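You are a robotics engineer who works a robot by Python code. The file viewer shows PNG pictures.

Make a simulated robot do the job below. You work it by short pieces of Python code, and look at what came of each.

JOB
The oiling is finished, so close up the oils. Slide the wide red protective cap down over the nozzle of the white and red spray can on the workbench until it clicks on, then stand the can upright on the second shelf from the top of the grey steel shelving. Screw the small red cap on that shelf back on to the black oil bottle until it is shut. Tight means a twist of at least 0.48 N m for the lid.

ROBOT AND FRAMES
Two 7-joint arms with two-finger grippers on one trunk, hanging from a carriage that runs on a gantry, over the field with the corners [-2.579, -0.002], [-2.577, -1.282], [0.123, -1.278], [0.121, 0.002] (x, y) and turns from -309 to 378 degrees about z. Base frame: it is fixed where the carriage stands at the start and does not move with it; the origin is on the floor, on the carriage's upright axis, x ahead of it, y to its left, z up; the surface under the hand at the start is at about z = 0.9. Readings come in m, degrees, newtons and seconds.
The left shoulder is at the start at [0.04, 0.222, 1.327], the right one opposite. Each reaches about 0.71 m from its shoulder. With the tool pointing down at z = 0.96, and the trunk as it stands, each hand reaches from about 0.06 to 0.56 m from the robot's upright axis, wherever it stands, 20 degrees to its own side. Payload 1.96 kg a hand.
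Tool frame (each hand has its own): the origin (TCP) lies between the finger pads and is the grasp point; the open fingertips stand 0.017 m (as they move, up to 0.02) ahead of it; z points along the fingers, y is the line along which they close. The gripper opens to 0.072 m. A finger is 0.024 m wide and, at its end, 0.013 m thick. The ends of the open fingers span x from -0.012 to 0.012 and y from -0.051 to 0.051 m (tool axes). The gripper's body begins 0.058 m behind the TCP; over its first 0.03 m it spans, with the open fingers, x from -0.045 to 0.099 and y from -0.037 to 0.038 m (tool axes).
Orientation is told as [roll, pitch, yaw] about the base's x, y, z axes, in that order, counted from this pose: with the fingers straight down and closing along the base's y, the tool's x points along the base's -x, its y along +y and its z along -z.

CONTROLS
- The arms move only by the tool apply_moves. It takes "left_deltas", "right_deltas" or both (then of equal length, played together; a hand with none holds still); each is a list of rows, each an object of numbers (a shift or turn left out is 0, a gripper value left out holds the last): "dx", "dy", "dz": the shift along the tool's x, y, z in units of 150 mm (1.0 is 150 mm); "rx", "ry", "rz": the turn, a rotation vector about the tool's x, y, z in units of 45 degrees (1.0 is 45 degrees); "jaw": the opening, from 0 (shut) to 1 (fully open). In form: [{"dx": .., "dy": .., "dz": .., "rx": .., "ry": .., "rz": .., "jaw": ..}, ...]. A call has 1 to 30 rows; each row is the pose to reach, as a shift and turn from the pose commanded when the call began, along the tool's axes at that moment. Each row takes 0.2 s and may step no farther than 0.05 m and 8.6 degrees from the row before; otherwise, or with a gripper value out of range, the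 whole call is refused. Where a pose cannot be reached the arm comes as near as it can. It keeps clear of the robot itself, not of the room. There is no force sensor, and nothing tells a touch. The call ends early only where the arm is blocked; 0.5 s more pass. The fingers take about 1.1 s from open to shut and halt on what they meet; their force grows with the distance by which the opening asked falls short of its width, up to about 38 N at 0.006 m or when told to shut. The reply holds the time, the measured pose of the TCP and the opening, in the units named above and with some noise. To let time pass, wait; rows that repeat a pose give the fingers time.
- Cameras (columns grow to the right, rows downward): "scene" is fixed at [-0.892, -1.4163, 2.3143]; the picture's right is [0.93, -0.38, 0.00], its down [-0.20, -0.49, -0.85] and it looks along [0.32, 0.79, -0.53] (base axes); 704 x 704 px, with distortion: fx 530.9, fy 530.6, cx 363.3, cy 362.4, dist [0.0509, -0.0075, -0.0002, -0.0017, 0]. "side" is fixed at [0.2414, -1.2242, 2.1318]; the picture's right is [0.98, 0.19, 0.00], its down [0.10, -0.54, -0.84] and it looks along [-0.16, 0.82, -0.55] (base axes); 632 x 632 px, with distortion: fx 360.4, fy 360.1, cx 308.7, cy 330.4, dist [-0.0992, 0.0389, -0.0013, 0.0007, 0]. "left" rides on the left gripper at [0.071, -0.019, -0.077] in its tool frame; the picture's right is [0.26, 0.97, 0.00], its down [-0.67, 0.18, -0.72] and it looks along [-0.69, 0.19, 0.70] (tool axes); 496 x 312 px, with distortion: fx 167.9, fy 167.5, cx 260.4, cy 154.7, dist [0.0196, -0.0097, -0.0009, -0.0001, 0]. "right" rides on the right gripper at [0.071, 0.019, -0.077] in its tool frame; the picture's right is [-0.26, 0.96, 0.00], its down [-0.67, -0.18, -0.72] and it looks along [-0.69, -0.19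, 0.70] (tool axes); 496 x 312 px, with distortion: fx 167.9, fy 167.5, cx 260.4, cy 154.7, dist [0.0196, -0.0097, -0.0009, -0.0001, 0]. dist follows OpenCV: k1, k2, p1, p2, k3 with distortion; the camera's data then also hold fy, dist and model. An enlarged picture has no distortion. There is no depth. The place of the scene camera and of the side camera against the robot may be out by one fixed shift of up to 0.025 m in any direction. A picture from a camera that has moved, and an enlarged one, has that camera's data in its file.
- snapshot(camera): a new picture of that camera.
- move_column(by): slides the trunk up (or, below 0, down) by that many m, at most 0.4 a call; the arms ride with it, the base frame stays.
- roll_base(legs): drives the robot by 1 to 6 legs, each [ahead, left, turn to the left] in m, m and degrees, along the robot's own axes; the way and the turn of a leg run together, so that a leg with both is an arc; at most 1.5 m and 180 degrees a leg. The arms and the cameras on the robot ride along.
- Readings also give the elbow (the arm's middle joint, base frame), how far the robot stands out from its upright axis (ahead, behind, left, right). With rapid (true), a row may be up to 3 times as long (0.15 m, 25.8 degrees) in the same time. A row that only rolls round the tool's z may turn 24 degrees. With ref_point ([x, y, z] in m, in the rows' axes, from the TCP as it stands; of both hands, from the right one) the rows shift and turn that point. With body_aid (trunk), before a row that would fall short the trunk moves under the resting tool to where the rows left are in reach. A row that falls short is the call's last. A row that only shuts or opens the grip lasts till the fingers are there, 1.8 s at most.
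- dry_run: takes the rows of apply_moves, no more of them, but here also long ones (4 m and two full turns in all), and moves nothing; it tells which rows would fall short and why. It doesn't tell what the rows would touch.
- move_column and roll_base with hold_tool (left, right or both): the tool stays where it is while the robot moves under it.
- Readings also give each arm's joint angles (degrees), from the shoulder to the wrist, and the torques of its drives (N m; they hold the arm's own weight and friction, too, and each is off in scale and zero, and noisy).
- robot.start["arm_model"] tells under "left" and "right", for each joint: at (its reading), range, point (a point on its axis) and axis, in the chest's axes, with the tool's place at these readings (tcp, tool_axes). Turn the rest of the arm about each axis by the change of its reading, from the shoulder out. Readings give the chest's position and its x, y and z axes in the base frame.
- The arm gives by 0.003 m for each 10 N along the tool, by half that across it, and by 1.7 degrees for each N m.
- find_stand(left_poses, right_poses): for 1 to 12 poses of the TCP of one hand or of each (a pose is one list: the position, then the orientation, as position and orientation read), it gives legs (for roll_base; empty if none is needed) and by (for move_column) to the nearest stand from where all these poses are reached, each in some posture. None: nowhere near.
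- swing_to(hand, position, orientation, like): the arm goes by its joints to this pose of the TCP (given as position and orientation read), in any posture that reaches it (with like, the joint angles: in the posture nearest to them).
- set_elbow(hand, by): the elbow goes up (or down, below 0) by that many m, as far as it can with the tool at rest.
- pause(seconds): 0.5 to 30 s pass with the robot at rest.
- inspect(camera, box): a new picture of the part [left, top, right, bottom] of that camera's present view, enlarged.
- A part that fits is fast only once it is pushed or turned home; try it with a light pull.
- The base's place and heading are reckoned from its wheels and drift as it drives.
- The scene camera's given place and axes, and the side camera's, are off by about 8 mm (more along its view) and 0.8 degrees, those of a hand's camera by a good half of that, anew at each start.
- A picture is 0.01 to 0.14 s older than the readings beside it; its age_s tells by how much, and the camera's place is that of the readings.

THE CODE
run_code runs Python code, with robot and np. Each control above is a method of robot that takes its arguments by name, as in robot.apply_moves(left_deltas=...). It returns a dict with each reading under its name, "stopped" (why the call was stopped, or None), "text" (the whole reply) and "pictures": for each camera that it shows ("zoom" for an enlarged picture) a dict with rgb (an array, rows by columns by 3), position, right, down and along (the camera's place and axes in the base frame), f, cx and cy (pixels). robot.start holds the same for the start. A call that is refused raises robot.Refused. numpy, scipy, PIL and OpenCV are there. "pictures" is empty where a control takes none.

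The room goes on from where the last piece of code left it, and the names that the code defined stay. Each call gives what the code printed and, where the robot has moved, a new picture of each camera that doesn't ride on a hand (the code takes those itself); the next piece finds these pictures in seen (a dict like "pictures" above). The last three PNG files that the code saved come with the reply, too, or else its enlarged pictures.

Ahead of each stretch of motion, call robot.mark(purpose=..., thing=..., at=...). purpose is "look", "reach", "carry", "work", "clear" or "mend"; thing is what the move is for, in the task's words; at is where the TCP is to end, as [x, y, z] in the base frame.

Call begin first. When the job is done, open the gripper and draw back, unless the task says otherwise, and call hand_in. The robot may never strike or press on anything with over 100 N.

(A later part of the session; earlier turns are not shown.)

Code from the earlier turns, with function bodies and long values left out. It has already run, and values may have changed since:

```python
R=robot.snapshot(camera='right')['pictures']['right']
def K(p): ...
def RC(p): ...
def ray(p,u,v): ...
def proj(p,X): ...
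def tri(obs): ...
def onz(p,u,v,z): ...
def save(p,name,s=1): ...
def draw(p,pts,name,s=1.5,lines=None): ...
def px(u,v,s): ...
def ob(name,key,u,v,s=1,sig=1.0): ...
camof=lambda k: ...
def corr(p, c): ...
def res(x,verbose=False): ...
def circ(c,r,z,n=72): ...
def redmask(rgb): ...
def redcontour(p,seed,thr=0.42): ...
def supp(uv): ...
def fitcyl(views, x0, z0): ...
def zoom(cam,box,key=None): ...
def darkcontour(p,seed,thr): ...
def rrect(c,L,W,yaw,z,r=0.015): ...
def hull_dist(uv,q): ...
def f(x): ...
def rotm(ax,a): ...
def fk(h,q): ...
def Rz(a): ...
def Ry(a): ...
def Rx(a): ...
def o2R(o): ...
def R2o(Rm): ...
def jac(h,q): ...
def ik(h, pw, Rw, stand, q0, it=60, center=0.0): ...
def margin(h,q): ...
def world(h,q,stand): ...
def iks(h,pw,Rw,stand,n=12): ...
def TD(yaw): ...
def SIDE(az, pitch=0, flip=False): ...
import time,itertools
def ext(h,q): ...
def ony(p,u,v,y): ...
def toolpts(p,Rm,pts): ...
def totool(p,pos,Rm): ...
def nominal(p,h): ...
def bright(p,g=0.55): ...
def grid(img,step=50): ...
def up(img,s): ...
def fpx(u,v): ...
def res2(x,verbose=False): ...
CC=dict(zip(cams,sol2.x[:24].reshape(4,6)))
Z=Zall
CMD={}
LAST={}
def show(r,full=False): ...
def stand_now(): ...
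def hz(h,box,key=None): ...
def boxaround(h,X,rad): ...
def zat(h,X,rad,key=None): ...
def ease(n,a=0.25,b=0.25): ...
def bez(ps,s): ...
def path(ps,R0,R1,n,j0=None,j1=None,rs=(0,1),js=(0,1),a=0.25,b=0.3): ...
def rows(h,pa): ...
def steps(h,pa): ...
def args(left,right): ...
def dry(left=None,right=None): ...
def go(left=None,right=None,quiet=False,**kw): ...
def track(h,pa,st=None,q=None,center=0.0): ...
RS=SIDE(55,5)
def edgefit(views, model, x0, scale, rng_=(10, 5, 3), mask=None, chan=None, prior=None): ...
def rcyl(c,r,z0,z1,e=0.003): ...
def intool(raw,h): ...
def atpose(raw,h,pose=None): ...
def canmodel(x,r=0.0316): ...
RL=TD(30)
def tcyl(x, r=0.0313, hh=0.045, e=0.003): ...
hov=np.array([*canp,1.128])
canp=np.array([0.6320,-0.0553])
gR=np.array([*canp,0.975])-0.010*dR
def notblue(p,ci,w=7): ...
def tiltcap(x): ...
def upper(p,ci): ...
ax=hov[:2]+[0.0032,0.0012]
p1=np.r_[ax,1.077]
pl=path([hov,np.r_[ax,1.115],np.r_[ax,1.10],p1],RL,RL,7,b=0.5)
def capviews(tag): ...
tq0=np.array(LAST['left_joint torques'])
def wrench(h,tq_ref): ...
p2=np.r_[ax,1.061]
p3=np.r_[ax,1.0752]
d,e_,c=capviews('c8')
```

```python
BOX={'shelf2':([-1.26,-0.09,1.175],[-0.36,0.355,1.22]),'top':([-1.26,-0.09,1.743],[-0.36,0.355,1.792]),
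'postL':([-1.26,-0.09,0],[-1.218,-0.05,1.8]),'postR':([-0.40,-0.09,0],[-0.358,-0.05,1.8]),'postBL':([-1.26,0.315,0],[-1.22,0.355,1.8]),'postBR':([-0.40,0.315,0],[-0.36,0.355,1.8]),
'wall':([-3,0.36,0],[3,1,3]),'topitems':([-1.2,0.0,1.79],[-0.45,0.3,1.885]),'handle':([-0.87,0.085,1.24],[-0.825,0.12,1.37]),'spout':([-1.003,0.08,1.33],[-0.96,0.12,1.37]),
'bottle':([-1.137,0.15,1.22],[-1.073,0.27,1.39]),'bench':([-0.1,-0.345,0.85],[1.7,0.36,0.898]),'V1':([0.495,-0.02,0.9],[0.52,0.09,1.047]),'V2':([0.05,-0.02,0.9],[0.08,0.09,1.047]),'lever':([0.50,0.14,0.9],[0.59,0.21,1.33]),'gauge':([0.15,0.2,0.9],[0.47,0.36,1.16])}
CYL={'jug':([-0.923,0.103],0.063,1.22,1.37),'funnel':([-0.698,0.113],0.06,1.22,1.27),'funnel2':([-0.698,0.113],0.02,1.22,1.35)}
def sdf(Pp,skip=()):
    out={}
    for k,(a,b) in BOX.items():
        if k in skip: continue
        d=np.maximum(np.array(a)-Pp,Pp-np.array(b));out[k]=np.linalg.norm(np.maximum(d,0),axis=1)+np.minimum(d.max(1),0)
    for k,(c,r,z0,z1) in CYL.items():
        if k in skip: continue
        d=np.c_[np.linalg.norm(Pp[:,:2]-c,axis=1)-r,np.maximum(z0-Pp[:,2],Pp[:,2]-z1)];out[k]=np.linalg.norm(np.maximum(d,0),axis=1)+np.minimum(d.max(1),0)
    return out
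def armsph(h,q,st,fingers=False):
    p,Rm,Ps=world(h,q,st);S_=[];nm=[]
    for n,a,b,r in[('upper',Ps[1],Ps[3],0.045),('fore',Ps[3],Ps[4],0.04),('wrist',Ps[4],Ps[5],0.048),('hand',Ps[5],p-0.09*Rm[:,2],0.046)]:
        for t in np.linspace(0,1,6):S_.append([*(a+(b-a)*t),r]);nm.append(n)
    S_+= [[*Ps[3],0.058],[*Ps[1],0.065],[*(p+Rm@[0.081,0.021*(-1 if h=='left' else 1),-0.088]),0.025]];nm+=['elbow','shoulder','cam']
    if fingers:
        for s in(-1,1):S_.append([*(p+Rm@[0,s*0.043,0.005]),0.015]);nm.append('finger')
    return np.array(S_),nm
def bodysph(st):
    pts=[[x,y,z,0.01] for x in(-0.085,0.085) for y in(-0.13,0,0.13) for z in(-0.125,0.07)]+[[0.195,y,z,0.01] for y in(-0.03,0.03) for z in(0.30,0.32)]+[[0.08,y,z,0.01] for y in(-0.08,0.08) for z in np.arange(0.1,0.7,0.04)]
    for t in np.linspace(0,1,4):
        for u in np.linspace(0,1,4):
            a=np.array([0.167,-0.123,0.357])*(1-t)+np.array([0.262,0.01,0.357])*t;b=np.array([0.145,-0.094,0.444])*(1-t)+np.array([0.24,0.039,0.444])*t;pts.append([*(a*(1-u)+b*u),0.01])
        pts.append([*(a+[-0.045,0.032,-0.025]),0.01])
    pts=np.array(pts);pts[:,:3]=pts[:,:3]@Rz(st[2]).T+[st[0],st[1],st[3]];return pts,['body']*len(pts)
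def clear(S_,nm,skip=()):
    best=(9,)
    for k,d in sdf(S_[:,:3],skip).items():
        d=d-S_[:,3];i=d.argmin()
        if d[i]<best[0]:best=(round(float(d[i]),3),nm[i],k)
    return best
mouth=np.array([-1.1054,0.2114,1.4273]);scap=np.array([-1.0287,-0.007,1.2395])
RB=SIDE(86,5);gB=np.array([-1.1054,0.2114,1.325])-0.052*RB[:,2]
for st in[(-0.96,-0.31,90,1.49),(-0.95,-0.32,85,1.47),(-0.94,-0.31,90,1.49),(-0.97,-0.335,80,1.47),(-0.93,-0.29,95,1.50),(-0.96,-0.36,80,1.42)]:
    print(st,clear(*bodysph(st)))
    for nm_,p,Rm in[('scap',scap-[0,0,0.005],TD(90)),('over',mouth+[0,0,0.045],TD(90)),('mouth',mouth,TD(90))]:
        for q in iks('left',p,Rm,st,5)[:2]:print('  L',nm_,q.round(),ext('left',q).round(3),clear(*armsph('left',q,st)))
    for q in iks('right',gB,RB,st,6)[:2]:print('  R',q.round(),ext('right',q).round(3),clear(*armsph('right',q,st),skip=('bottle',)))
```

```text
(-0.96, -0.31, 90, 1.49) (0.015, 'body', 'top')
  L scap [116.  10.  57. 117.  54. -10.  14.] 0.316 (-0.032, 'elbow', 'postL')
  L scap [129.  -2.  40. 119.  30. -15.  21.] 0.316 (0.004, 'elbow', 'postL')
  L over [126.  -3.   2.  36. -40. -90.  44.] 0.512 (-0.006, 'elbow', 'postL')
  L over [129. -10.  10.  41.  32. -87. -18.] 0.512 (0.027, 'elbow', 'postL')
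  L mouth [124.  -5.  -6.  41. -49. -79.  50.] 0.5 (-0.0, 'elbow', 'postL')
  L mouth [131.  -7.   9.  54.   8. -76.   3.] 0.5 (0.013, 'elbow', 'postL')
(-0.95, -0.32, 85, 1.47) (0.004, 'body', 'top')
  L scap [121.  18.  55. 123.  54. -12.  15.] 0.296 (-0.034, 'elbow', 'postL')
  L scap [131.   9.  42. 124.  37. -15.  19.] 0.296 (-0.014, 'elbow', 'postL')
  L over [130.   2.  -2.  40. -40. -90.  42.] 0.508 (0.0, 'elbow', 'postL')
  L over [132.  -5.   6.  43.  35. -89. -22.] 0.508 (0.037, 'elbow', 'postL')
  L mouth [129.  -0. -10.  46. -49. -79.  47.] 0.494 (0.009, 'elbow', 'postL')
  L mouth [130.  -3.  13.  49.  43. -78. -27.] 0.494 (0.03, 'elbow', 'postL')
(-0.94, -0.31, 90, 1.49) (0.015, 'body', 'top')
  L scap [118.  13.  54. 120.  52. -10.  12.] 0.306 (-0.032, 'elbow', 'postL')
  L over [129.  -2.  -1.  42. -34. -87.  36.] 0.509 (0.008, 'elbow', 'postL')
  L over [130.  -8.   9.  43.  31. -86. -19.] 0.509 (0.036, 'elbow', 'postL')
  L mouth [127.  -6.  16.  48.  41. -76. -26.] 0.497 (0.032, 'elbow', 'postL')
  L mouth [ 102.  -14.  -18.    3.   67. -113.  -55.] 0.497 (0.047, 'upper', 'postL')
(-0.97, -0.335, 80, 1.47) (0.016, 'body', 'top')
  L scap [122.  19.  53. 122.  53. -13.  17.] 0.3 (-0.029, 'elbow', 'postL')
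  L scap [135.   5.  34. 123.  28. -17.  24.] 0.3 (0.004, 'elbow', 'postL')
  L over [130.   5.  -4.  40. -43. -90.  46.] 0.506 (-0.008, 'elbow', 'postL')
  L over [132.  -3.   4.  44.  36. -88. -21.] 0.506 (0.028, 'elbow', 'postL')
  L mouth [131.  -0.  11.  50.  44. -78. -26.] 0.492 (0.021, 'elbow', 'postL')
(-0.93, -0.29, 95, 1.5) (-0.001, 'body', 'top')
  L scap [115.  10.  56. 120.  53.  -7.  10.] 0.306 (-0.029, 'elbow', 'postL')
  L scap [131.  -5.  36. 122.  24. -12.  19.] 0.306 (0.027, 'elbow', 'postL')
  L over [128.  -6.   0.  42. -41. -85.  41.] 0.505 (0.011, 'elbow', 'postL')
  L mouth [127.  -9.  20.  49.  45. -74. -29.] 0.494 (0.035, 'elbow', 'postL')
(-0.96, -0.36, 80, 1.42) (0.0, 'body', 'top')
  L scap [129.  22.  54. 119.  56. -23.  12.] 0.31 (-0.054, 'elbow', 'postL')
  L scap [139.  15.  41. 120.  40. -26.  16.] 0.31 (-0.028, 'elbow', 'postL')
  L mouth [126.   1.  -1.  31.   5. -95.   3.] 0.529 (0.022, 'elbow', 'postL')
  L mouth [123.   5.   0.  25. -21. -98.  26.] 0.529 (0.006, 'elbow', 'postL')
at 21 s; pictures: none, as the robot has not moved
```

```python
def family(h,p,Rm,st,q0,n=10,step=8):
    q,e=ik(h,p,Rm,st,q0,center=0.3)
    if e>1e-3:return []
    out=[q]
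    for sg in(1,-1):
        qq=q.copy();prev=None
        for i in range(n):
            J=jac(h,qq)[2];v=np.linalg.svd(J)[2][-1]
            if prev is None: v=v*sg*np.sign(v[4])
            elif v@prev<0: v=-v
            prev=v;qq,e=ik(h,p,Rm,st,qq+step*v/np.abs(v).max())
            if e>1e-3 or margin(h,qq).min()<4:break
            out.append(qq) if sg>0 else out.insert(0,qq)
    return out
def summ(h,p,Rm,st,q0,skip=()):
    f=family(h,p,Rm,st,q0,6,15)
    if not f:return 'none'
    return f'ext {ext(h,f[0]):.3f} '+' '.join(f"[{q[4]:.0f}|{clear(*armsph(h,q,st),skip=skip)[0]*1000:.0f}{clear(*armsph(h,q,st),skip=skip)[2][:5]}]" for q in f)
print('ROLE2')
for st in[(-1.0,-0.33,125,1.45),(-1.0,-0.34,120,1.45),(-0.98,-0.32,130,1.45),(-1.02,-0.34,125,1.43),(-1.03,-0.34,130,1.43)]:
    print(st,clear(*bodysph(st)))
    for nm_,p in[('scap',scap-[0,0,0.005]),('over',mouth+[0,0,0.04]),('mouth',mouth)]:print('  R',nm_,summ('right',p,TD(st[2]),st,[130,0,0,60,0,-70,0]))
    print('  L',summ('left',gB,RB,st,[50,0,-40,70,20,0,-90],('bottle',)))
print('ROLE1')
for st in[(-0.92,-0.315,90,1.48),(-0.90,-0.32,90,1.47),(-0.93,-0.34,82,1.46)]:
    print(st,clear(*bodysph(st)))
    for nm_,p in[('scap',scap-[0,0,0.005]),('over',mouth+[0,0,0.04]),('mouth',mouth)]:print('  L',nm_,summ('left',p,TD(st[2]),st,[130,0,0,60,0,-70,0]))
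    print('  R',summ('right',gB,RB,st,[50,0,60,70,-20,0,90],('bottle',)))
```

```text
ROLE2
(-1.0, -0.33, 125, 1.45) (0.025, 'body', 'top')
  R scap ext 0.252 [-4|21top] [11|24top] [27|40top] [42|44jug] [56|44jug] [70|44jug]
  R over ext 0.501 [-58|55top] [-47|55top] [-33|52top] [-19|51top] [-4|50top] [11|50top] [26|51top] [40|54top] [52|55top] [61|55top]
  R mouth ext 0.488 [-75|81bottl] [-68|81bottl] [-57|81bottl] [-43|70top] [-28|61top] [-14|57top] [1|55top] [16|57top] [31|63top] [45|72top] [59|81bottl] [70|81bottl] [76|81bottl]
  L none
(-1.0, -0.34, 120, 1.45) (0.022, 'body', 'top')
  R scap ext 0.278 [-3|28top] [12|31top] [27|44jug] [42|44jug] [57|44jug] [71|44jug]
  R over ext 0.527 [-32|55top] [-31|55top] [-20|55top] [-6|55top] [9|55top] [23|55top] [32|55top]
  R mouth ext 0.514 [-51|81bottl] [-45|81bottl] [-33|81bottl] [-19|81bottl] [-4|81bottl] [11|81bottl] [25|81bottl] [39|81bottl] [49|81bottl] [51|81bottl]
  L none
(-0.98, -0.32, 130, 1.45) (0.017, 'body', 'top')
  R scap ext 0.242 [-3|19top] [12|22top] [27|39top] [42|44jug] [57|44jug] [71|44jug]
  R over ext 0.487 [-69|55top] [-59|54top] [-46|49top] [-32|46top] [-17|41top] [-2|39top] [13|40top] [28|44top] [42|48top] [56|52top] [67|55top] [74|55top]
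  R mouth ext 0.473 [-70|78top] [-56|63top] [-41|53top] [-27|46top] [-12|42top] [3|42top] [18|44top] [33|49top] [47|57top] [62|69top] [75|80top]
  L none
(-1.02, -0.34, 125, 1.43) (0.031, 'body', 'top')
  R scap ext 0.242 [-17|42top] [-2|27top] [13|31top] [28|44jug] [43|44jug] [58|44jug] [71|44jug]
  R over ext 0.507 [-56|55top] [-47|55top] [-34|55top] [-20|55top] [-5|55top] [10|55top] [24|55top] [38|55top] [50|55top]
  R mouth ext 0.492 [-68|81bottl] [-59|81bottl] [-46|81bottl] [-31|79top] [-17|73top] [-2|71top] [13|72top] [28|77top] [42|81bottl] [56|81bottl] [66|81bottl]
  L none
(-1.03, -0.34, 130, 1.43) (0.033, 'body', 'top')
  R scap none
  R over ext 0.485 [-70|55top] [-61|55top] [-48|53top] [-34|50top] [-20|49top] [-5|49top] [10|49top] [25|50top] [40|51top] [53|55top] [65|55top] [72|55top]
  R mouth ext 0.469 [-74|81bottl] [-61|75top] [-46|64top] [-32|57top] [-17|53top] [-2|51top] [13|52top] [28|55top] [42|62top] [57|71top] [71|81top]
  L none
ROLE1
(-0.92, -0.315, 90, 1.48) (0.012, 'body', 'top')
  L scap ext 0.300 [-3|24top] [12|27top] [27|17postL] [42|-19postL] [57|-43postL] [71|-41postL]
  L over ext 0.513 [-52|13postL] [-45|10postL] [-33|18postL] [-19|25postL] [-5|32postL] [10|38postL] [25|46postL] [38|55top] [49|55top] [52|55top]
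  L mouth ext 0.502 [-63|9postL] [-55|12postL] [-43|21postL] [-29|27postL] [-14|31postL] [1|34postL] [16|37postL] [30|42postL] [44|50postL] [56|62postL] [63|68postL]
  R none
(-0.9, -0.32, 90, 1.47) (0.006, 'body', 'top')
  L scap ext 0.295 [-5|29top] [10|28top] [26|25postL] [41|-13postL] [55|-41postL] [70|-56postL]
  L over ext 0.520 [-42|22postL] [-33|26postL] [-20|34postL] [-5|42postL] [9|50postL] [24|55top] [36|55top] [43|55top]
  L mouth ext 0.508 [-57|23postL] [-55|18postL] [-45|25postL] [-31|34postL] [-17|40postL] [-2|44postL] [13|49postL] [27|55postL] [41|63postL] [53|74postL] [57|78postL]
  R none
(-0.93, -0.34, 82, 1.46) (0.015, 'body', 'top')
  L scap ext 0.292 [-5|33top] [10|31top] [25|18postL] [40|-17postL] [54|-44postL] [69|-42postL]
  L over ext 0.515 [-50|15postL] [-45|8postL] [-33|14postL] [-20|22postL] [-5|30postL] [10|37postL] [24|46postL] [38|55top] [48|55top]
  L mouth ext 0.502 [-63|9postL] [-57|8postL] [-45|16postL] [-32|23postL] [-17|28postL] [-2|32postL] [13|35postL] [27|40postL] [41|48postL] [54|60postL] [62|66postL]
  R none
at 21 s; pictures: none, as the robot has not moved
```

```python
print('ROLE2')
for st in[(-1.0,-0.33,125,1.45),(-1.02,-0.34,125,1.43),(-1.0,-0.34,122,1.43)]:
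    for q in iks('left',gB,RB,st,14):print(st,q.round(),ext('left',q).round(3),clear(*armsph('left',q,st),skip=('bottle',)),world('left',q,st)[2][3].round(2))
print('ROLE1')
for st in[(-0.94,-0.315,90,1.48),(-0.96,-0.335,82,1.46)]:
  for az in(86,100):
    for q in iks('right',gB,SIDE(az,5),st,10):print(st,az,q.round(),ext('right',q).round(3),clear(*armsph('right',q,st),skip=('bottle',)),world('right',q,st)[2][3].round(2))
```

```text
ROLE2
(-1.0, -0.33, 125, 1.45) [ 64.  -3.  92.  83. -19.  43.  58.] 0.434 (-0.015, 'fore', 'postL') [-1.31 -0.21  1.34]
(-1.0, -0.33, 125, 1.45) [ 87.  -5.  68.  83. -14.  50.  96.] 0.434 (-0.026, 'fore', 'postL') [-1.31 -0.19  1.43]
(-1.02, -0.34, 125, 1.43) [ 74.  -7.  86.  80. -14.  47.  72.] 0.444 (-0.024, 'fore', 'postL') [-1.32 -0.2   1.36]
(-1.02, -0.34, 125, 1.43) [ 85.  -8.  76.  80. -10.  49.  92.] 0.444 (-0.027, 'fore', 'postL') [-1.32 -0.19  1.4 ]
(-1.0, -0.34, 122, 1.43) [ 76.   0.  85.  85. -14.  48.  76.] 0.43 (-0.026, 'fore', 'postL') [-1.32 -0.2   1.37]
(-1.0, -0.34, 122, 1.43) [ 63.  -1.  98.  85. -17.  45.  55.] 0.43 (-0.015, 'fore', 'postL') [-1.31 -0.21  1.31]
(-1.0, -0.34, 122, 1.43) [ 88.  -1.  73.  85. -10.  50.  96.] 0.43 (-0.028, 'fore', 'postL') [-1.32 -0.19  1.41]
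ROLE1
(-0.94, -0.315, 90, 1.48) 100 [ 72. -18.  70.  66. -38.  74.  69.] 0.468 (0.033, 'fore', 'jug') [-0.82 -0.05  1.4 ]
(-0.94, -0.315, 90, 1.48) 100 [ 84. -19.  70.  70.  10.  79. 119.] 0.468 (0.032, 'fore', 'jug') [-0.83 -0.04  1.44]
(-0.94, -0.315, 90, 1.48) 100 [ 62. -21.  77.  60. -54.  65.  46.] 0.468 (0.036, 'wrist', 'shelf2') [-0.84 -0.07  1.36]
(-0.96, -0.335, 82, 1.46) 100 [ 74. -22.  75.  62. -24.  67.  78.] 0.482 (0.044, 'hand', 'spout') [-0.82 -0.09  1.39]
at 21 s; pictures: none, as the robot has not moved
```

```python
RB=SIDE(86,10,flip=True);gB=np.array([-1.1054-0.052*np.cos(np.radians(86)),0.2114-0.052,1.33])
def summ2(h,p,Rm,st,q0,skip=()):
    f=family(h,p,Rm,st,q0,5,15)
    for q in f:print('     ',q.round(),clear(*armsph(h,q,st),skip=skip),world(h,q,st)[2][3].round(2))
for st in[(-1.0,-0.33,125,1.45),(-0.98,-0.33,127,1.43),(-0.96,-0.33,130,1.43),(-1.0,-0.34,122,1.41)]:
    print(st,clear(*bodysph(st)))
    for nm_,p in[('scap',scap-[0,0,0.005]),('over',mouth+[0,0,0.04]),('mouth',mouth)]:print('  R',nm_,summ('right',p,TD(st[2]),st,[130,0,0,60,0,-70,0]))
    summ2('left',gB,RB,st,[50,0,0,70,0,0,0],('bottle',))
```

```text
(-1.0, -0.33, 125, 1.45) (0.025, 'body', 'top')
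  R scap ext 0.252 [-4|21top] [11|24top] [27|40top] [42|44jug] [56|44jug] [70|44jug]
  R over ext 0.501 [-58|55top] [-47|55top] [-33|52top] [-19|51top] [-4|50top] [11|50top] [26|51top] [40|54top] [52|55top] [61|55top]
  R mouth ext 0.488 [-75|81bottl] [-68|81bottl] [-57|81bottl] [-43|70top] [-28|61top] [-14|57top] [1|55top] [16|57top] [31|63top] [45|72top] [59|81bottl] [70|81bottl] [76|81bottl]
      [  51.   -6.  110.   84.  -12.   45. -139.] (-0.003, 'fore', 'postL') [-1.28 -0.23  1.3 ]
      [  60.   -3.  100.   84.  -10.   46. -124.] (-0.015, 'fore', 'postL') [-1.3  -0.21  1.33]
      [  70.   -2.   91.   85.   -7.   48. -109.] (-0.023, 'fore', 'postL') [-1.32 -0.2   1.36]
      [ 79.  -2.  83.  85.  -4.  48. -94.] (-0.027, 'fore', 'postL') [-1.32 -0.2   1.4 ]
      [ 88.  -4.  74.  85.  -1.  49. -80.] (-0.026, 'fore', 'postL') [-1.32 -0.19  1.43]
      [ 96.  -7.  66.  85.   2.  49. -65.] (-0.028, 'fore', 'postL') [-1.31 -0.18  1.47]
      [104. -11.  59.  85.   5.  48. -50.] (-0.028, 'fore', 'postL') [-1.29 -0.18  1.5 ]
      [112. -17.  51.  84.   8.  47. -35.] (-0.015, 'fore', 'postL') [-1.26 -0.18  1.53]
(-0.98, -0.33, 127, 1.43) (0.023, 'body', 'top')
  R scap ext 0.257 [-15|41top] [-0|31top] [15|36top] [30|44jug] [45|44jug] [60|44jug] [74|44jug]
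  R over ext 0.513 [-46|55top] [-34|55top] [-21|55top] [-6|55top] [9|55top] [23|55top] [37|55top] [48|55top]
  R mouth ext 0.498 [-66|81bottl] [-58|81bottl] [-46|81bottl] [-32|81bottl] [-17|80top] [-2|78top] [13|79top] [27|81bottl] [42|81bottl] [55|81bottl] [64|81bottl]
      [  52.   -6.  114.   85.   -4.   45. -138.] (-0.0, 'fore', 'postL') [-1.26 -0.23  1.28]
      [  62.   -3.  105.   85.   -3.   45. -123.] (-0.012, 'fore', 'postL') [-1.29 -0.22  1.31]
      [  71.   -1.   96.   85.   -1.   45. -108.] (-0.02, 'fore', 'postL') [-1.3  -0.22  1.35]
      [ 81.  -1.  86.  85.   1.  46. -93.] (-0.023, 'fore', 'postL') [-1.31 -0.21  1.39]
      [ 90.  -3.  77.  85.   3.  45. -78.] (-0.021, 'fore', 'postL') [-1.31 -0.2   1.42]
      [ 99.  -6.  68.  85.   4.  45. -63.] (-0.02, 'fore', 'postL') [-1.29 -0.2   1.46]
      [108. -10.  59.  85.   6.  44. -48.] (-0.017, 'fore', 'postL') [-1.27 -0.2   1.5 ]
      [116. -16.  50.  85.   7.  43. -33.] (-0.004, 'fore', 'postL') [-1.24 -0.19  1.52]
(-0.96, -0.33, 130, 1.43) (0.023, 'body', 'top')
  R scap ext 0.261 [-16|42top] [-1|32top] [14|37top] [30|44jug] [45|44jug] [59|44jug] [74|44jug]
  R over ext 0.513 [-46|55top] [-34|55top] [-20|55top] [-6|55top] [9|55top] [24|55top] [37|55top] [48|55top]
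  R mouth ext 0.498 [-66|81bottl] [-58|81bottl] [-46|81bottl] [-32|81bottl] [-17|81top] [-3|78top] [12|80top] [27|81bottl] [41|81bottl] [54|81bottl] [64|81bottl]
      [  50.   -9.  119.   82.    0.   41. -140.] (0.009, 'fore', 'postL') [-1.24 -0.25  1.28]
      [  60.   -5.  109.   82.    0.   41. -125.] (-0.004, 'fore', 'postL') [-1.27 -0.24  1.31]
      [  69.   -2.   99.   82.    1.   41. -110.] (-0.012, 'fore', 'postL') [-1.28 -0.23  1.34]
      [ 79.  -2.  88.  82.   1.  41. -95.] (-0.016, 'fore', 'postL') [-1.29 -0.22  1.38]
      [ 89.  -3.  78.  82.   2.  41. -80.] (-0.015, 'fore', 'postL') [-1.29 -0.22  1.42]
      [ 99.  -6.  67.  82.   2.  40. -66.] (-0.01, 'fore', 'postL') [-1.28 -0.21  1.46]
      [108. -11.  58.  82.   2.  40. -50.] (-0.007, 'fore', 'postL') [-1.26 -0.21  1.49]
      [116. -17.  48.  82.   2.  40. -35.] (0.005, 'fore', 'postL') [-1.23 -0.21  1.52]
(-1.0, -0.34, 122, 1.41) (0.023, 'body', 'top')
  R scap ext 0.267 [-13|44jug] [2|44jug] [18|44jug] [33|44jug] [48|44jug] [63|44jug] [77|44jug]
  R over ext 0.536 [-11|55top] [-1|55top] [11|55top] [12|55top]
  R mouth ext 0.520 [-43|81bottl] [-34|81bottl] [-20|81bottl] [-6|81bottl] [9|81bottl] [23|81bottl] [36|81bottl] [44|81bottl]
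      [  59.   -3.  111.   87.   -5.   51. -129.] (-0.014, 'fore', 'postL') [-1.3  -0.21  1.29]
      [  68.   -1.  103.   87.   -1.   51. -114.] (-0.023, 'fore', 'postL') [-1.31 -0.2   1.32]
      [ 77.   1.  95.  87.   3.  51. -99.] (-0.028, 'fore', 'postL') [-1.32 -0.2   1.35]
      [ 86.   1.  86.  87.   7.  50. -84.] (-0.029, 'fore', 'postL') [-1.33 -0.19  1.39]
      [ 95.  -1.  78.  87.  10.  49. -69.] (-0.026, 'fore', 'postL') [-1.32 -0.19  1.43]
      [104.  -4.  69.  87.  13.  47. -54.] (-0.027, 'fore', 'postL') [-1.3  -0.19  1.46]
      [113.  -9.  60.  86.  14.  45. -39.] (-0.021, 'fore', 'postL') [-1.28 -0.19  1.49]
      [121. -16.  52.  86.  15.  43. -24.] (-0.004, 'fore', 'postL') [-1.25 -0.19  1.52]
at 21 s; pictures: none, as the robot has not moved
```

```python
RB=SIDE(86,5);gB=np.array([-1.1054-0.052*np.cos(np.radians(86)),0.2114-0.052,1.32])
resu=[];t=time.time()
for x,y,hd,z in itertools.product([-1.55,-1.5,-1.45,-1.4],[-0.3,-0.25,-0.2,-0.15,-0.1],[5,15,25,35,45],[1.42,1.48]):
    st=(x,y,hd,z);cb=clear(*bodysph(st))
    if cb[0]<0.025:continue
    sh=lambda s:np.array([x,y,z])+Rz(hd)@[0.04,s*0.2227,0]
    if np.linalg.norm(sh(1)-mouth-[0,0,0.213])>0.51 or np.linalg.norm(sh(-1)-gB+0.173*RB[:,2])>0.51:continue
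    o=[];ok=True
    for h,p,Rm,q0,sk in[('left',mouth+[0,0,0.04],TD(hd),[130,0,10,60,20,-70,0],()),('right',gB,RB,[70,10,65,75,-30,0,80],('bottle',)),('left',scap-[0,0,0.005],TD(hd),[110,0,30,60,30,-40,0],())]:
        q,e=ik(h,p,Rm,st,q0,center=0.3);o.append((e<1e-3,clear(*armsph(h,q,st),skip=sk),round(margin(h,q).min()),round(ext(h,q),3)))
    if o[0][0] and o[1][0]: resu.append((st,cb,o))
print(time.time()-t)
for st,cb,o in resu:print(st,cb[0],*[f'{a[1]} m{a[2]} e{a[3]}' if a[0] else 'X' for a in o])
```

```text
1.5897397994995117
(-1.55, -0.15, 15, 1.48) 0.044 (0.048, 'wrist', 'top') m23 e0.509 (0.025, 'fore', 'postL') m21 e0.499 X
(-1.55, -0.1, 5, 1.48) 0.038 (0.035, 'fore', 'top') m23 e0.462 (0.012, 'fore', 'postL') m17 e0.501 (0.044, 'hand', 'jug') m4 e0.523
(-1.55, -0.1, 15, 1.48) 0.05 (0.045, 'wrist', 'top') m19 e0.498 (0.033, 'fore', 'postL') m33 e0.466 X
(-1.5, -0.2, 15, 1.48) 0.035 (0.04, 'wrist', 'top') m28 e0.481 (0.036, 'wrist', 'postL') m12 e0.505 (0.012, 'elbow', 'postL') m10 e0.497
(-1.5, -0.15, 15, 1.48) 0.027 (0.034, 'fore', 'top') m24 e0.464 (0.043, 'wrist', 'postL') m25 e0.467 (0.029, 'fore', 'postL') m3 e0.502
(-1.5, -0.15, 25, 1.48) 0.031 (0.046, 'wrist', 'top') m17 e0.501 (0.051, 'wrist', 'postL') m39 e0.432 X
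(-1.5, -0.1, 15, 1.48) 0.028 (0.03, 'fore', 'top') m22 e0.452 (0.046, 'wrist', 'postL') m35 e0.432 X
(-1.5, -0.1, 25, 1.48) 0.034 (0.042, 'wrist', 'top') m14 e0.489 (0.052, 'wrist', 'postL') m48 e0.396 X
(-1.45, -0.25, 15, 1.42) 0.053 (0.051, 'wrist', 'top') m21 e0.486 (0.045, 'wrist', 'postL') m2 e0.507 (0.025, 'elbow', 'postL') m26 e0.441
(-1.45, -0.2, 5, 1.42) 0.039 (0.042, 'wrist', 'top') m5 e0.434 (0.042, 'wrist', 'postL') m2 e0.495 (0.044, 'hand', 'jug') m35 e0.402
(-1.4, -0.3, 25, 1.42) 0.07 (0.04, 'elbow', 'postL') m23 e0.508 (0.053, 'wrist', 'postL') m3 e0.502 (0.002, 'elbow', 'postL') m25 e0.436
(-1.4, -0.25, 15, 1.42) 0.053 (0.044, 'wrist', 'top') m10 e0.45 (0.053, 'wrist', 'postL') m3 e0.486 (0.044, 'hand', 'jug') m35 e0.391
(-1.4, -0.25, 15, 1.48) 0.056 (0.013, 'fore', 'top') m11 e0.424 (0.05, 'wrist', 'postL') m1 e0.5 (0.04, 'upper', 'postL') m34 e0.397
(-1.4, -0.2, 5, 1.48) 0.043 (-0.009, 'fore', 'top') m1 e0.368 (0.049, 'wrist', 'postL') m2 e0.484 (0.044, 'hand', 'jug') m39 e0.36
at 21 s; pictures: none, as the robot has not moved
```

```python
st=stand_now();print(st)
stB=(0.1192,-0.1715,0,1.2505)
def c2w(st,p,Rm=None):
    pw=np.array([st[0],st[1],st[3]])+Rz(st[2])@np.array(p,float);return pw if Rm is None else (pw,Rz(st[2])@Rm)
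def w2c(st,p,Rm):
    return Rz(-st[2])@(np.array(p)-[st[0],st[1],st[3]]),Rz(-st[2])@Rm
cL=c2w(stB,[0.33,0.19,-0.07],TD(30));cR=c2w(stB,[0.42,-0.14,-0.085],SIDE(20,5))
pl=[(p3,RL,1.0)]+path([p3,p3+[0,0,0.09],[0.56,-0.02,1.19],cL[0]],RL,cL[1],11,1.0,0.8,js=(0.3,1))
pr=[(gR,RS,None)]*6+path([gR,gR+[0,0,0.11],[0.58,-0.2,1.15],cR[0]],RS,cR[1],13,rs=(0.15,1))
def sim(pl,pr,st,qs=None,skip=(),verbose=True,every=2):
    n=max(len(x) for x in(pl,pr) if x);out={};qs=qs or {}
    for h,pa in(('left',pl),('right',pr)):
        if pa:
            pa=list(pa)+[pa[-1]]*(n-len(pa));out[h]=track(h,pa,st,qs.get(h))
    worst={}
    for i in range(n):
        s='';SS={}
        for h in out:
            q,e=out[h][i];SS[h]=armsph(h,q,st,True);c=clear(*SS[h],skip=skip);worst[h]=min(worst.get(h,(9,)),c)
            s+=f' {h[0]} {q.round().astype(int)} {"!!" if e>1e-3 else ""} {c}'
        if len(SS)==2:
            a,b=SS['left'][0],SS['right'][0];s+=f" LR {(np.linalg.norm(a[:,None,:3]-b[None,:,:3],axis=2)-a[:,None,3]-b[None,:,3]).min():.3f}"
        if verbose and (i%every==0 or i==n-1):print(i,s)
    print('worst',worst);return {h:out[h][-1][0] for h in out}
qs=sim(pl,pr,stB)
dry(pl,pr)
def arc(st,leg,n=12,mode='arc'):
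    out=[]
    for s in np.linspace(0,1,n+1)[1:]:
        th=np.radians(leg[2])*s
        if mode=='arc' and abs(th)>1e-6: V=np.array([[np.sin(th),-(1-np.cos(th))],[1-np.cos(th),np.sin(th)]])/th
        else: V=np.eye(2)
        d=Rz(st[2])[:2,:2]@V@(np.array(leg[:2])*s);out.append((st[0]+d[0],st[1]+d[1],st[2]+leg[2]*s,st[3]))
    return out
def legto(st,to,mode='arc'):
    th=np.radians(to[2]-st[2]);d=Rz(-st[2])[:2,:2]@(np.array(to[:2])-st[:2])
    if mode=='arc' and abs(th)>1e-6: d=np.linalg.solve(np.array([[np.sin(th),-(1-np.cos(th))],[1-np.cos(th),np.sin(th)]])/th,d)
    return [float(d[0]),float(d[1]),float(to[2]-st[2])]
def simdrive(st,legs,qs,mode='arc',extra=None,skip=()):
    for leg in legs:
        w={}
        for s in arc(st,leg,14,mode):
            w['body']=min(w.get('body',(9,)),clear(*bodysph(s)))
            for h in qs:
                S_,nm=armsph(h,qs[h],s,True)
                if extra and h in extra:
                    p,Rm,_=world(h,qs[h],s);S_=np.r_[S_,[[*(p+Rm@np.array(x[:3])),x[3]] for x in extra[h]]];nm=nm+['load']*len(extra[h])
                w[h]=min(w.get(h,(9,)),clear(S_,nm,skip))
        st=s;print(np.round(leg,3),'->',np.round(st,3),w)
    return st
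canload={'right':[[x,0,0.01,0.035] for x in(-0.05,0,0.07)]}
s0=(stB[0],stB[1],0,1.43);s1=(-0.32,-0.60,30,1.43);s2=(-0.81,-0.55,75,1.43)
for mode in('arc','line'): simdrive(s0,[legto(s0,s1),legto(s1,s2)],qs,mode,canload)
```

```text
(0.1188, -0.1717, np.float64(0.0), 1.2515)
0  l [119  -7  23  57  33 -58  19]  (0.081, 'finger', 'V1') r [ 62   5  67  57 -31   0  80]  (0.04, 'hand', 'bench') LR 0.037
2  l [123  -7  23  58  33 -61  18]  (0.089, 'finger', 'V1') r [ 62   5  67  57 -31   0  80]  (0.04, 'hand', 'bench') LR 0.043
4  l [132  -4  25  67  36 -62  17]  (0.101, 'finger', 'V1') r [ 62   5  67  57 -31   0  80]  (0.04, 'hand', 'bench') LR 0.063
6  l [142   3  29  83  39 -58  18]  (0.107, 'finger', 'V1') r [ 63   6  67  59 -30   1  80]  (0.047, 'hand', 'bench') LR 0.082
8  l [153  12  31 102  41 -52  20]  (0.093, 'finger', 'lever') r [ 71  13  68  75 -27   9  79]  (0.06, 'finger', 'V1') LR 0.098
10  l [162  21  32 118  42 -48  23]  (0.085, 'hand', 'lever') r [ 77  23  69  94 -26  25  77]  (0.075, 'finger', 'V1') LR 0.123
12  l [163  22  32 120  43 -48  23]  (0.086, 'hand', 'lever') r [ 81  34  70 112 -28  37  73]  (0.121, 'finger', 'V1') LR 0.127
14  l [163  22  32 120  43 -48  23]  (0.086, 'hand', 'lever') r [ 83  47  69 126 -32  46  67]  (0.181, 'finger', 'V1') LR 0.159
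16  l [163  22  32 120  43 -48  23]  (0.086, 'hand', 'lever') r [ 83  58  68 137 -38  50  60]  (0.217, 'wrist', 'bench') LR 0.206
18  l [163  22  32 120  43 -48  23]  (0.086, 'hand', 'lever') r [ 82  63  67 141 -41  50  56]  (0.222, 'wrist', 'bench') LR 0.227
worst {'left': (0.081, 'finger', 'V1'), 'right': (0.04, 'hand', 'bench')}
left 12 steps [0.0331 0.    ]
right 19 steps [0.0365 3.9585]
every row is in reach
[-0.541 -0.304 30.   ] -> [-0.32 -0.6  30.    1.43] {'body': (0.188, 'body', 'postR'), 'left': (0.068, 'elbow', 'postR'), 'right': (0.351, 'load', 'V1')}
[-0.265  0.43  45.   ] -> [-0.81 -0.55 75.    1.43] {'body': (0.185, 'body', 'top'), 'left': (0.03, 'wrist', 'postR'), 'right': (0.063, 'load', 'postR')}
[-0.541 -0.304 30.   ] -> [-0.422 -0.475 30.     1.43 ] {'body': (0.148, 'body', 'postR'), 'left': (-0.05, 'elbow', 'postR'), 'right': (0.35, 'load', 'V1')}
[-0.265  0.43  45.   ] -> [-0.867 -0.235 75.     1.43 ] {'body': (-0.029, 'body', 'top'), 'left': (-0.064, 'wrist', 'postR'), 'right': (-0.02, 'finger', 'postR')}
at 21 s; pictures: scene, side
```

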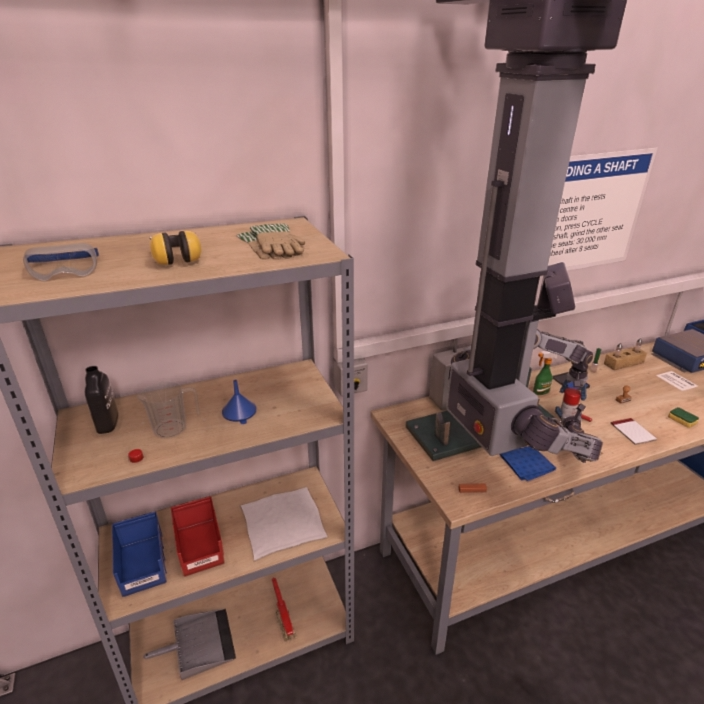

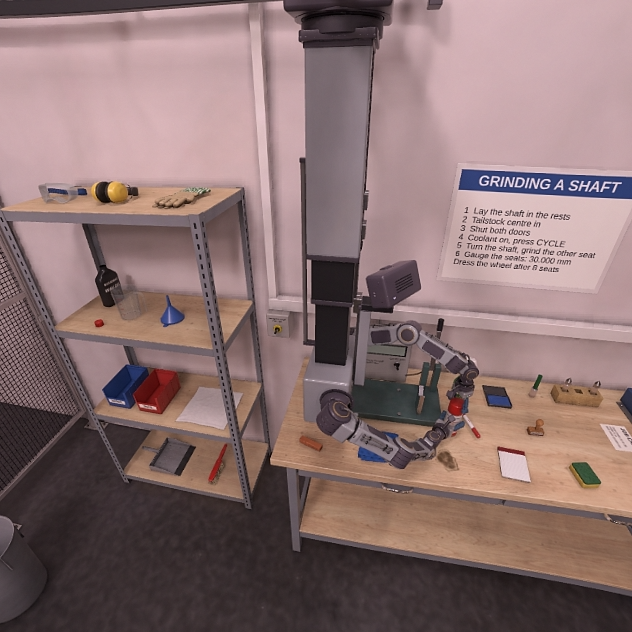

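```python
cL=c2w(stB,[0.37,0.14,-0.085],TD(30));cR=c2w(stB,[0.49,-0.15,-0.09],SIDE(22,5))
pl=[(p3,RL,1.0)]+path([p3,p3+[0,0,0.09],[0.56,-0.04,1.18],cL[0]],RL,cL[1],10,1.0,0.8,js=(0.3,1))
pr=[(gR,RS,None)]*6+path([gR,gR+[0,0,0.11],[0.61,-0.2,1.15],cR[0]],RS,cR[1],12,rs=(0.15,1))
qs=sim(pl,pr,stB,every=3)
s0=(stB[0],stB[1],0,1.43);s1=(-0.30,-0.70,30,1.43);s2=(-0.81,-0.55,75,1.43)
for mode in('arc','line'): simdrive(s0,[legto(s0,s1)],qs,mode,canload)
simdrive(s1,[legto(s1,s2)],qs,'arc',canload)
s2b=(-0.80,-0.64,75,1.43)
simdrive(s1,[legto(s1,s2b)],qs,'arc',canload)
for s in(s2,s2b,(-0.81,-0.52,75,1.43)):
  for h,p,Rm in[('left',scap-[0,0,0.005],TD(105)),('right',[-0.55,0.06,1.30],SIDE(97,5))]:
    q,e=ik(h,p,Rm,s,qs[h]);print(s,h,q.round(),round(e,4),ext(h,q).round(3),clear(*armsph(h,q,s)))
```

```text
0  l [119  -7  23  57  33 -58  19]  (0.081, 'finger', 'V1') r [ 62   5  67  57 -31   0  80]  (0.04, 'hand', 'bench') LR 0.037
3  l [128  -6  24  63  35 -62  18]  (0.097, 'finger', 'V1') r [ 62   5  67  57 -31   0  80]  (0.04, 'hand', 'bench') LR 0.053
6  l [142   2  31  84  39 -57  20]  (0.103, 'finger', 'V1') r [ 64   6  67  60 -30   1  80]  (0.048, 'hand', 'bench') LR 0.070
9  l [151  12  37 106  41 -49  26]  (0.102, 'finger', 'V1') r [ 75  19  69  86 -25  18  79]  (0.073, 'finger', 'V1') LR 0.078
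12  l [152  13  37 108  41 -48  27]  (0.102, 'finger', 'V1') r [ 83  37  71 109 -23  34  78]  (0.15, 'finger', 'V1') LR 0.089
15  l [152  13  37 108  41 -48  27]  (0.102, 'finger', 'V1') r [ 87  56  71 122 -21  39  78]  (0.22, 'hand', 'bench') LR 0.170
17  l [152  13  37 108  41 -48  27]  (0.102, 'finger', 'V1') r [ 88  61  71 124 -21  39  78]  (0.225, 'hand', 'bench') LR 0.198
worst {'left': (0.081, 'finger', 'V1'), 'right': (0.04, 'hand', 'bench')}
[-0.548 -0.407 30.   ] -> [-0.3  -0.7  30.    1.43] {'body': (0.22, 'body', 'postR'), 'left': (0.155, 'finger', 'lever'), 'right': (0.356, 'load', 'bench')}
[-0.548 -0.407 30.   ] -> [-0.429 -0.578 30.     1.43 ] {'body': (0.187, 'body', 'postR'), 'left': (0.068, 'elbow', 'postR'), 'right': (0.356, 'load', 'bench')}
[-0.196  0.509 45.   ] -> [-0.81 -0.55 75.    1.43] {'body': (0.194, 'body', 'top'), 'left': (0.061, 'wrist', 'postR'), 'right': (0.006, 'load', 'postR')}
[-0.263  0.445 45.   ] -> [-0.8  -0.64 75.    1.43] {'body': (0.277, 'body', 'top'), 'left': (0.106, 'wrist', 'postR'), 'right': (0.082, 'load', 'postR')}
(-0.81, -0.55, 75, 1.43) left [128.  23.   9.  76.  32. -46.  -7.] 0.0001 0.447 (0.044, 'hand', 'jug')
(-0.81, -0.55, 75, 1.43) right [ 83.  26.  74.  67. -14.  20.  93.] 0.0 0.475 (0.042, 'hand', 'shelf2')
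(-0.8, -0.64, 75, 1.43) left [ 94.  18.  -1.  12.   0. -82.  12.] 0.0006 0.537 (0.044, 'hand', 'jug')
(-0.8, -0.64, 75, 1.43) right [ 74.  -0. 111.  21.  -1.  -3.  64.] 0.0261 0.535 (0.047, 'hand', 'shelf2')
(-0.81, -0.52, 75, 1.43) left [133.  26.  10.  88.  33. -40.  -6.] 0.0 0.417 (0.044, 'hand', 'jug')
(-0.81, -0.52, 75, 1.43) right [ 83.  32.  73.  79. -16.  25.  90.] 0.0 0.447 (0.042, 'hand', 'shelf2')
at 21 s; pictures: none, as the robot has not moved
```

```python
print(steps('left',pl),steps('right',pr))
robot.mark(purpose='carry',thing='white and red spray can (left hand lets go of its cap)',at=[-0.55,0.06,1.298])
r=go(pl,pr)
if not r['stopped']:
    CH={h:w2c(stB,*CMD[h]) for h in CMD}
    r=robot.move_column(by=0.18);CMD_old=dict(CMD);CMD={h:(CMD[h][0]+[0,0,0.18],CMD[h][1]) for h in CMD};show(r)
Z['R9']=robot.inspect(camera='right',box=[100,0,420,270])['pictures']['zoom']
save(np.hstack([Z['R4']['rgb'],Z['R9']['rgb']]),'a.png',1.3)
d=zat('side',CMD['right'][0],0.16);save(d,'b.png')
```

```text
(np.float64(0.025227819112026376), np.float64(0.0)) (np.float64(0.03889765411299639), np.float64(4.04336352094206))
t 25.4 stopped None base [0.1204, -0.1717, -0.1] chest [0.1187, -0.1716, 1.2518]
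 left: p [0.4898, -0.0317, 1.1657] o [0.4, -0.1, 29.8] gap 0.0573 q [151.6, 13.1, 38.1, 107.7, 42.6, -47.8, 26.6] elbow [0.2988, 0.0937, 1.4671] | err [ 0.0006 -0.0002  0.0002] [ 0.4  0.1 -0.2]
    tq [9.04, 0.09, 3.09, -3.65, 0.0, -0.03, 0.06]
 right: p [0.61, -0.3219, 1.1613] o [0.8, 84.7, -157.0] gap 0.0671 q [88.1, 61.1, 71.2, 123.5, -19.7, 38.9, 78.8] elbow [0.3078, -0.6092, 1.2393] | err [ 0.0008 -0.0004  0.0008] [-0.2  0.2  0.2]
    tq [10.99, 0.54, 8.92, 1.74, -2.06, -0.43, 0.06]
["left joints allow a turn about the tool's z of: [220.0, -160.0]", "right joints allow a turn about the tool's z of: [100.0, -300.0]"]
t 28.2 stopped None base [0.1204, -0.1717, -0.1] chest [0.1187, -0.1715, 1.4279]
 left: p [0.4892, -0.0328, 1.3462] o [0.4, -0.1, 29.8] gap 0.0573 q [151.8, 13.2, 38.1, 107.7, 42.7, -48.0, 26.5] elbow [0.3016, 0.095, 1.643] | err [ 0.     -0.0013  0.0007] [ 0.4  0.1 -0.2]
    tq [9.06, 0.47, 2.92, -3.94, 0.03, -0.05, 0.01]
 right: p [0.6099, -0.3211, 1.3393] o [0.9, 84.7, -156.9] gap 0.0671 q [87.1, 61.3, 72.7, 123.6, -18.9, 38.9, 78.7] elbow [0.3073, -0.6108, 1.4115] | err [ 0.0007  0.0004 -0.0012] [-0.2  0.2  0.2]
    tq [11.08, 0.06, 9.1, 1.11, -2.06, -0.39, 0.07]
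at 28 s; pictures: scene, side, a.png, b.png
```

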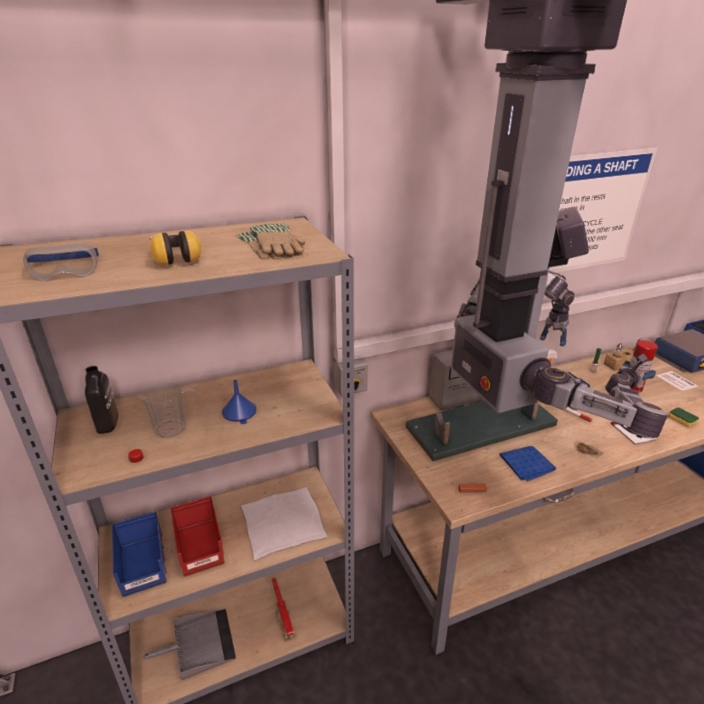

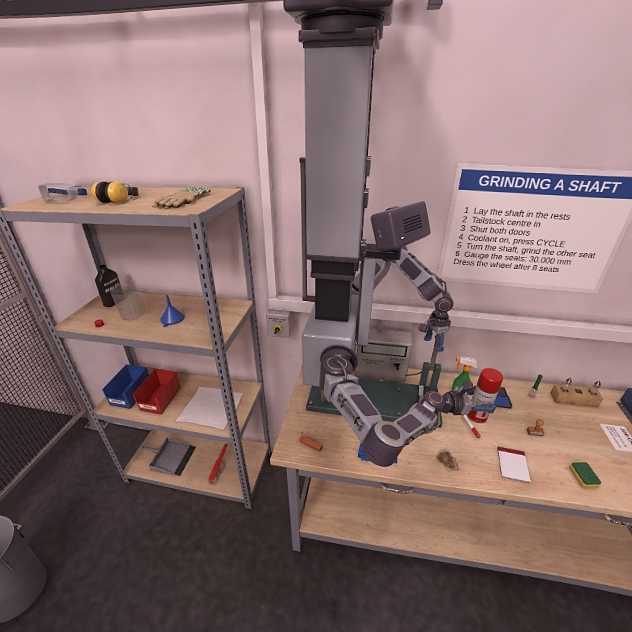

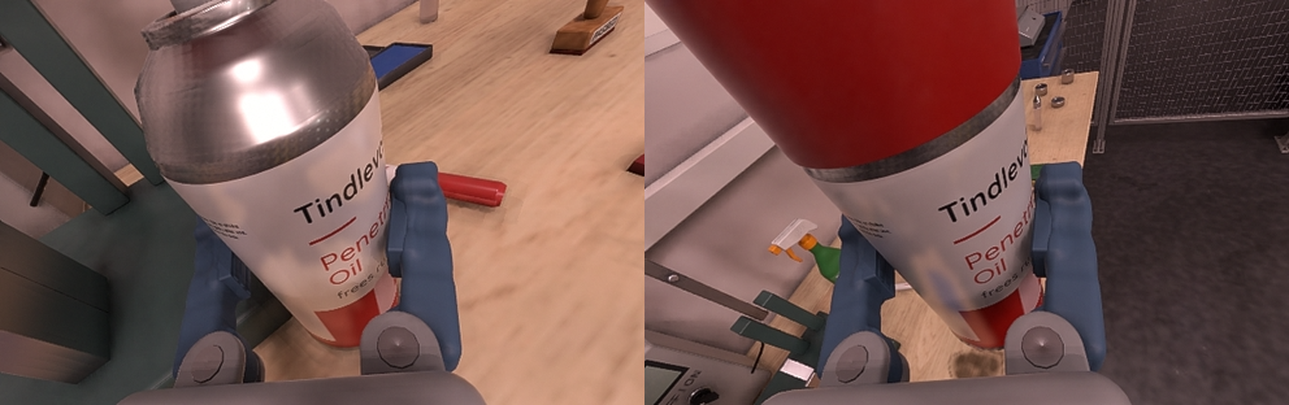

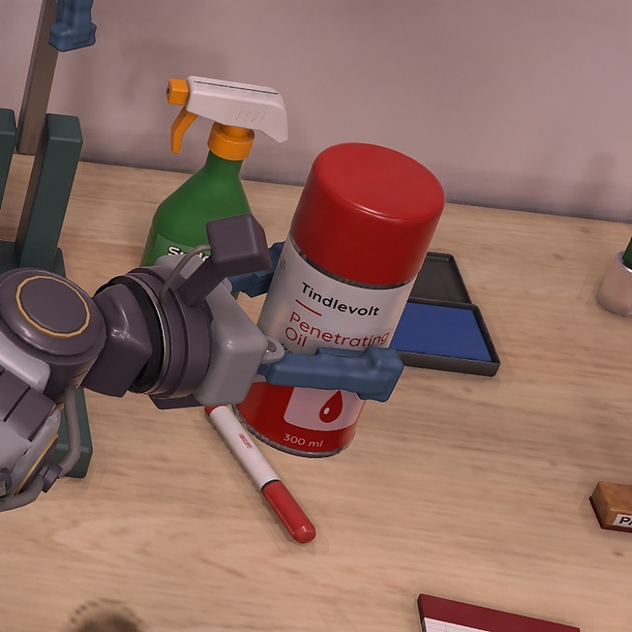

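```python
R0c=corr(R,CC['right'])
fl=[onz(R0c,*px(u,v,2),0.0) for u,v in[(20,455),(200,420),(455,380),(168,343),(0,235)]];print(np.round(fl,2))
if max(f[1] for f in fl[:2])<-1.3:
    st=stand_now();s1=(-0.30,-0.70,30,1.43);leg=legto(st,s1);print(leg)
    robot.mark(purpose='carry',thing='white and red spray can',at=[-0.55,0.06,1.298])
    r=robot.roll_base(legs=[leg]);CMD={};show(r)
```

```text
[[ 2.8  -7.51  0.  ]
 [ 2.57 -4.25  0.  ]
 [ 2.53 -1.49  0.  ]
 [ 1.54 -3.34 -0.  ]
 [ 0.56 -3.36  0.  ]]
[-0.547451232246075, -0.4067547902316431, 30.0]
t 32.1 stopped None base [-0.3046, -0.7008, 30.0] chest [-0.3029, -0.6992, 1.4285]
 left: p [-0.0527, -0.393, 1.3448] o [0.3, -0.2, 59.7] gap 0.0573 q [151.8, 13.1, 38.1, 107.6, 42.7, -48.0, 26.5] elbow [-0.2804, -0.3765, 1.6421]
    tq [8.69, -0.01, 3.01, -3.81, -0.02, -0.09, 0.04]
 right: p [0.1966, -0.5852, 1.3397] o [-1.9, 85.1, -130.0] gap 0.0671 q [86.9, 61.3, 72.6, 123.6, -19.7, 38.8, 78.4] elbow [0.0734, -0.9842, 1.4094]
    tq [10.83, -0.03, 9.08, 1.33, -2.1, -0.36, 0.05]
at 32 s; pictures: scene, side
```

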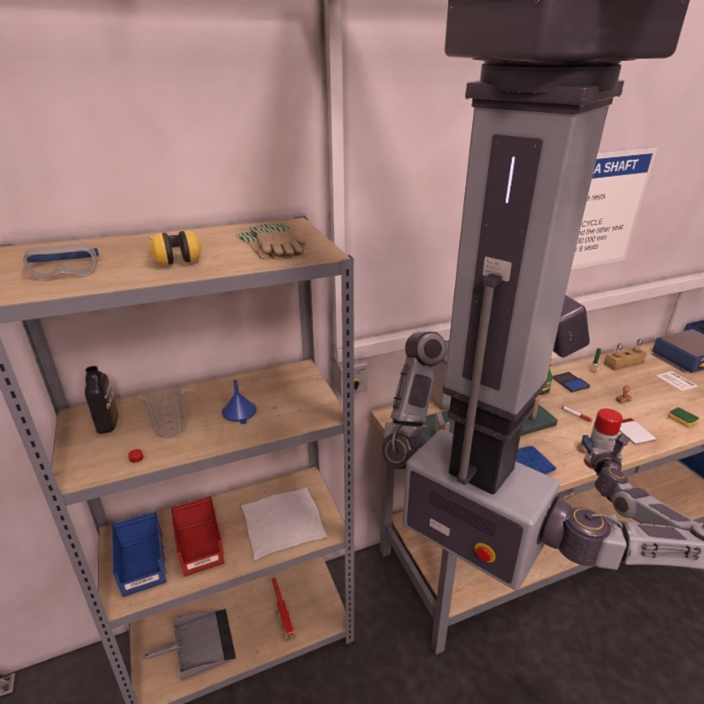

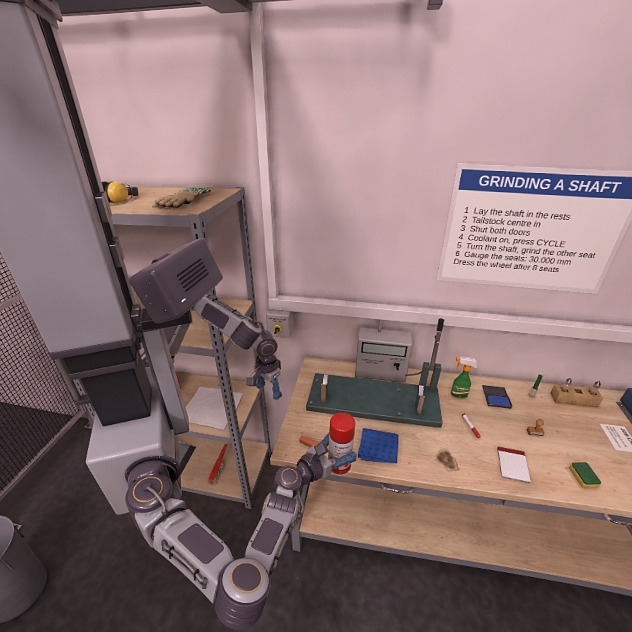

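```python
st=stand_now();qs={h:np.array(LAST[h+'_joint angles']) for h in('left','right')}
s2b=(-0.76,-0.65,72,st[3]);sA=(-0.81,-0.53,75,st[3])
legs=[legto(st,s2b),legto(s2b,sA)]
simdrive(st,legs,qs,'arc',canload)
robot.mark(purpose='carry',thing='white and red spray can',at=[-0.55,0.06,1.298])
r=robot.roll_base(legs=legs);show(r)
def recmd():
    st=stand_now()
    for h in('left','right'): CMD[h]=c2w(st,*CH[h])
    return st
stA=recmd();print(stA,{h:(CMD[h][0],np.array(LAST[h+'_position'])-CMD[h][0]) for h in CMD})
Z['LA']=robot.snapshot(camera='left')['pictures']['left'];Z['RA']=robot.snapshot(camera='right')['pictures']['right']
shelfl=[np.linspace([-1.26,-0.089,1.219],[-0.36,-0.089,1.219],30),circ(scap,0.0195,1.219),circ(scap,0.0195,1.24),circ([-0.698,0.113],0.06,1.219),circ([-0.923,0.103],0.047,1.219)]
draw(corr(Z['LA'],CC['left']),[],'a.png',2,shelfl);draw(corr(Z['RA'],CC['right']),[],'b.png',2,shelfl[3:])
```

```text
[-0.256  0.395 42.138] -> [-0.76  -0.65  72.     1.428] {'body': (0.293, 'body', 'top'), 'left': (0.119, 'wrist', 'postR'), 'right': (0.097, 'load', 'postR')}
[0.101 0.082 3.   ] -> [-0.81  -0.53  75.     1.428] {'body': (0.174, 'body', 'top'), 'left': (0.11, 'finger', 'shelf2'), 'right': (0.034, 'load', 'shelf2')}
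t 35.9 stopped None base [-0.8074, -0.5349, 75.2] chest [-0.807, -0.5354, 1.4294]
 left: p [-0.8494, -0.1421, 1.345] o [0.3, 0.0, 105.3] gap 0.0573 q [151.8, 13.2, 38.1, 107.6, 42.7, -48.1, 26.5] elbow [-1.02, -0.2929, 1.6433]
    tq [9.51, -0.03, 2.97, -3.68, 0.02, -0.02, 0.04]
 right: p [-0.5378, -0.0958, 1.3403] o [-1.9, 85.2, -84.3] gap 0.0671 q [86.9, 61.3, 72.6, 123.6, -19.7, 38.8, 78.4] elbow [-0.3367, -0.4632, 1.4136]
    tq [10.6, -0.06, 9.06, 1.41, -2.09, -0.27, 0.04]
(-0.807, -0.5354, np.float64(75.4926601786761), 1.4294) {'left': (array([-0.8498, -0.1421,  1.3444]), array([0.0004, 0.    , 0.0006])), 'right': (array([-0.539 , -0.0986,  1.3394]), array([0.0012, 0.0028, 0.0009]))}
at 36 s; pictures: scene, side, a.png, b.png
```

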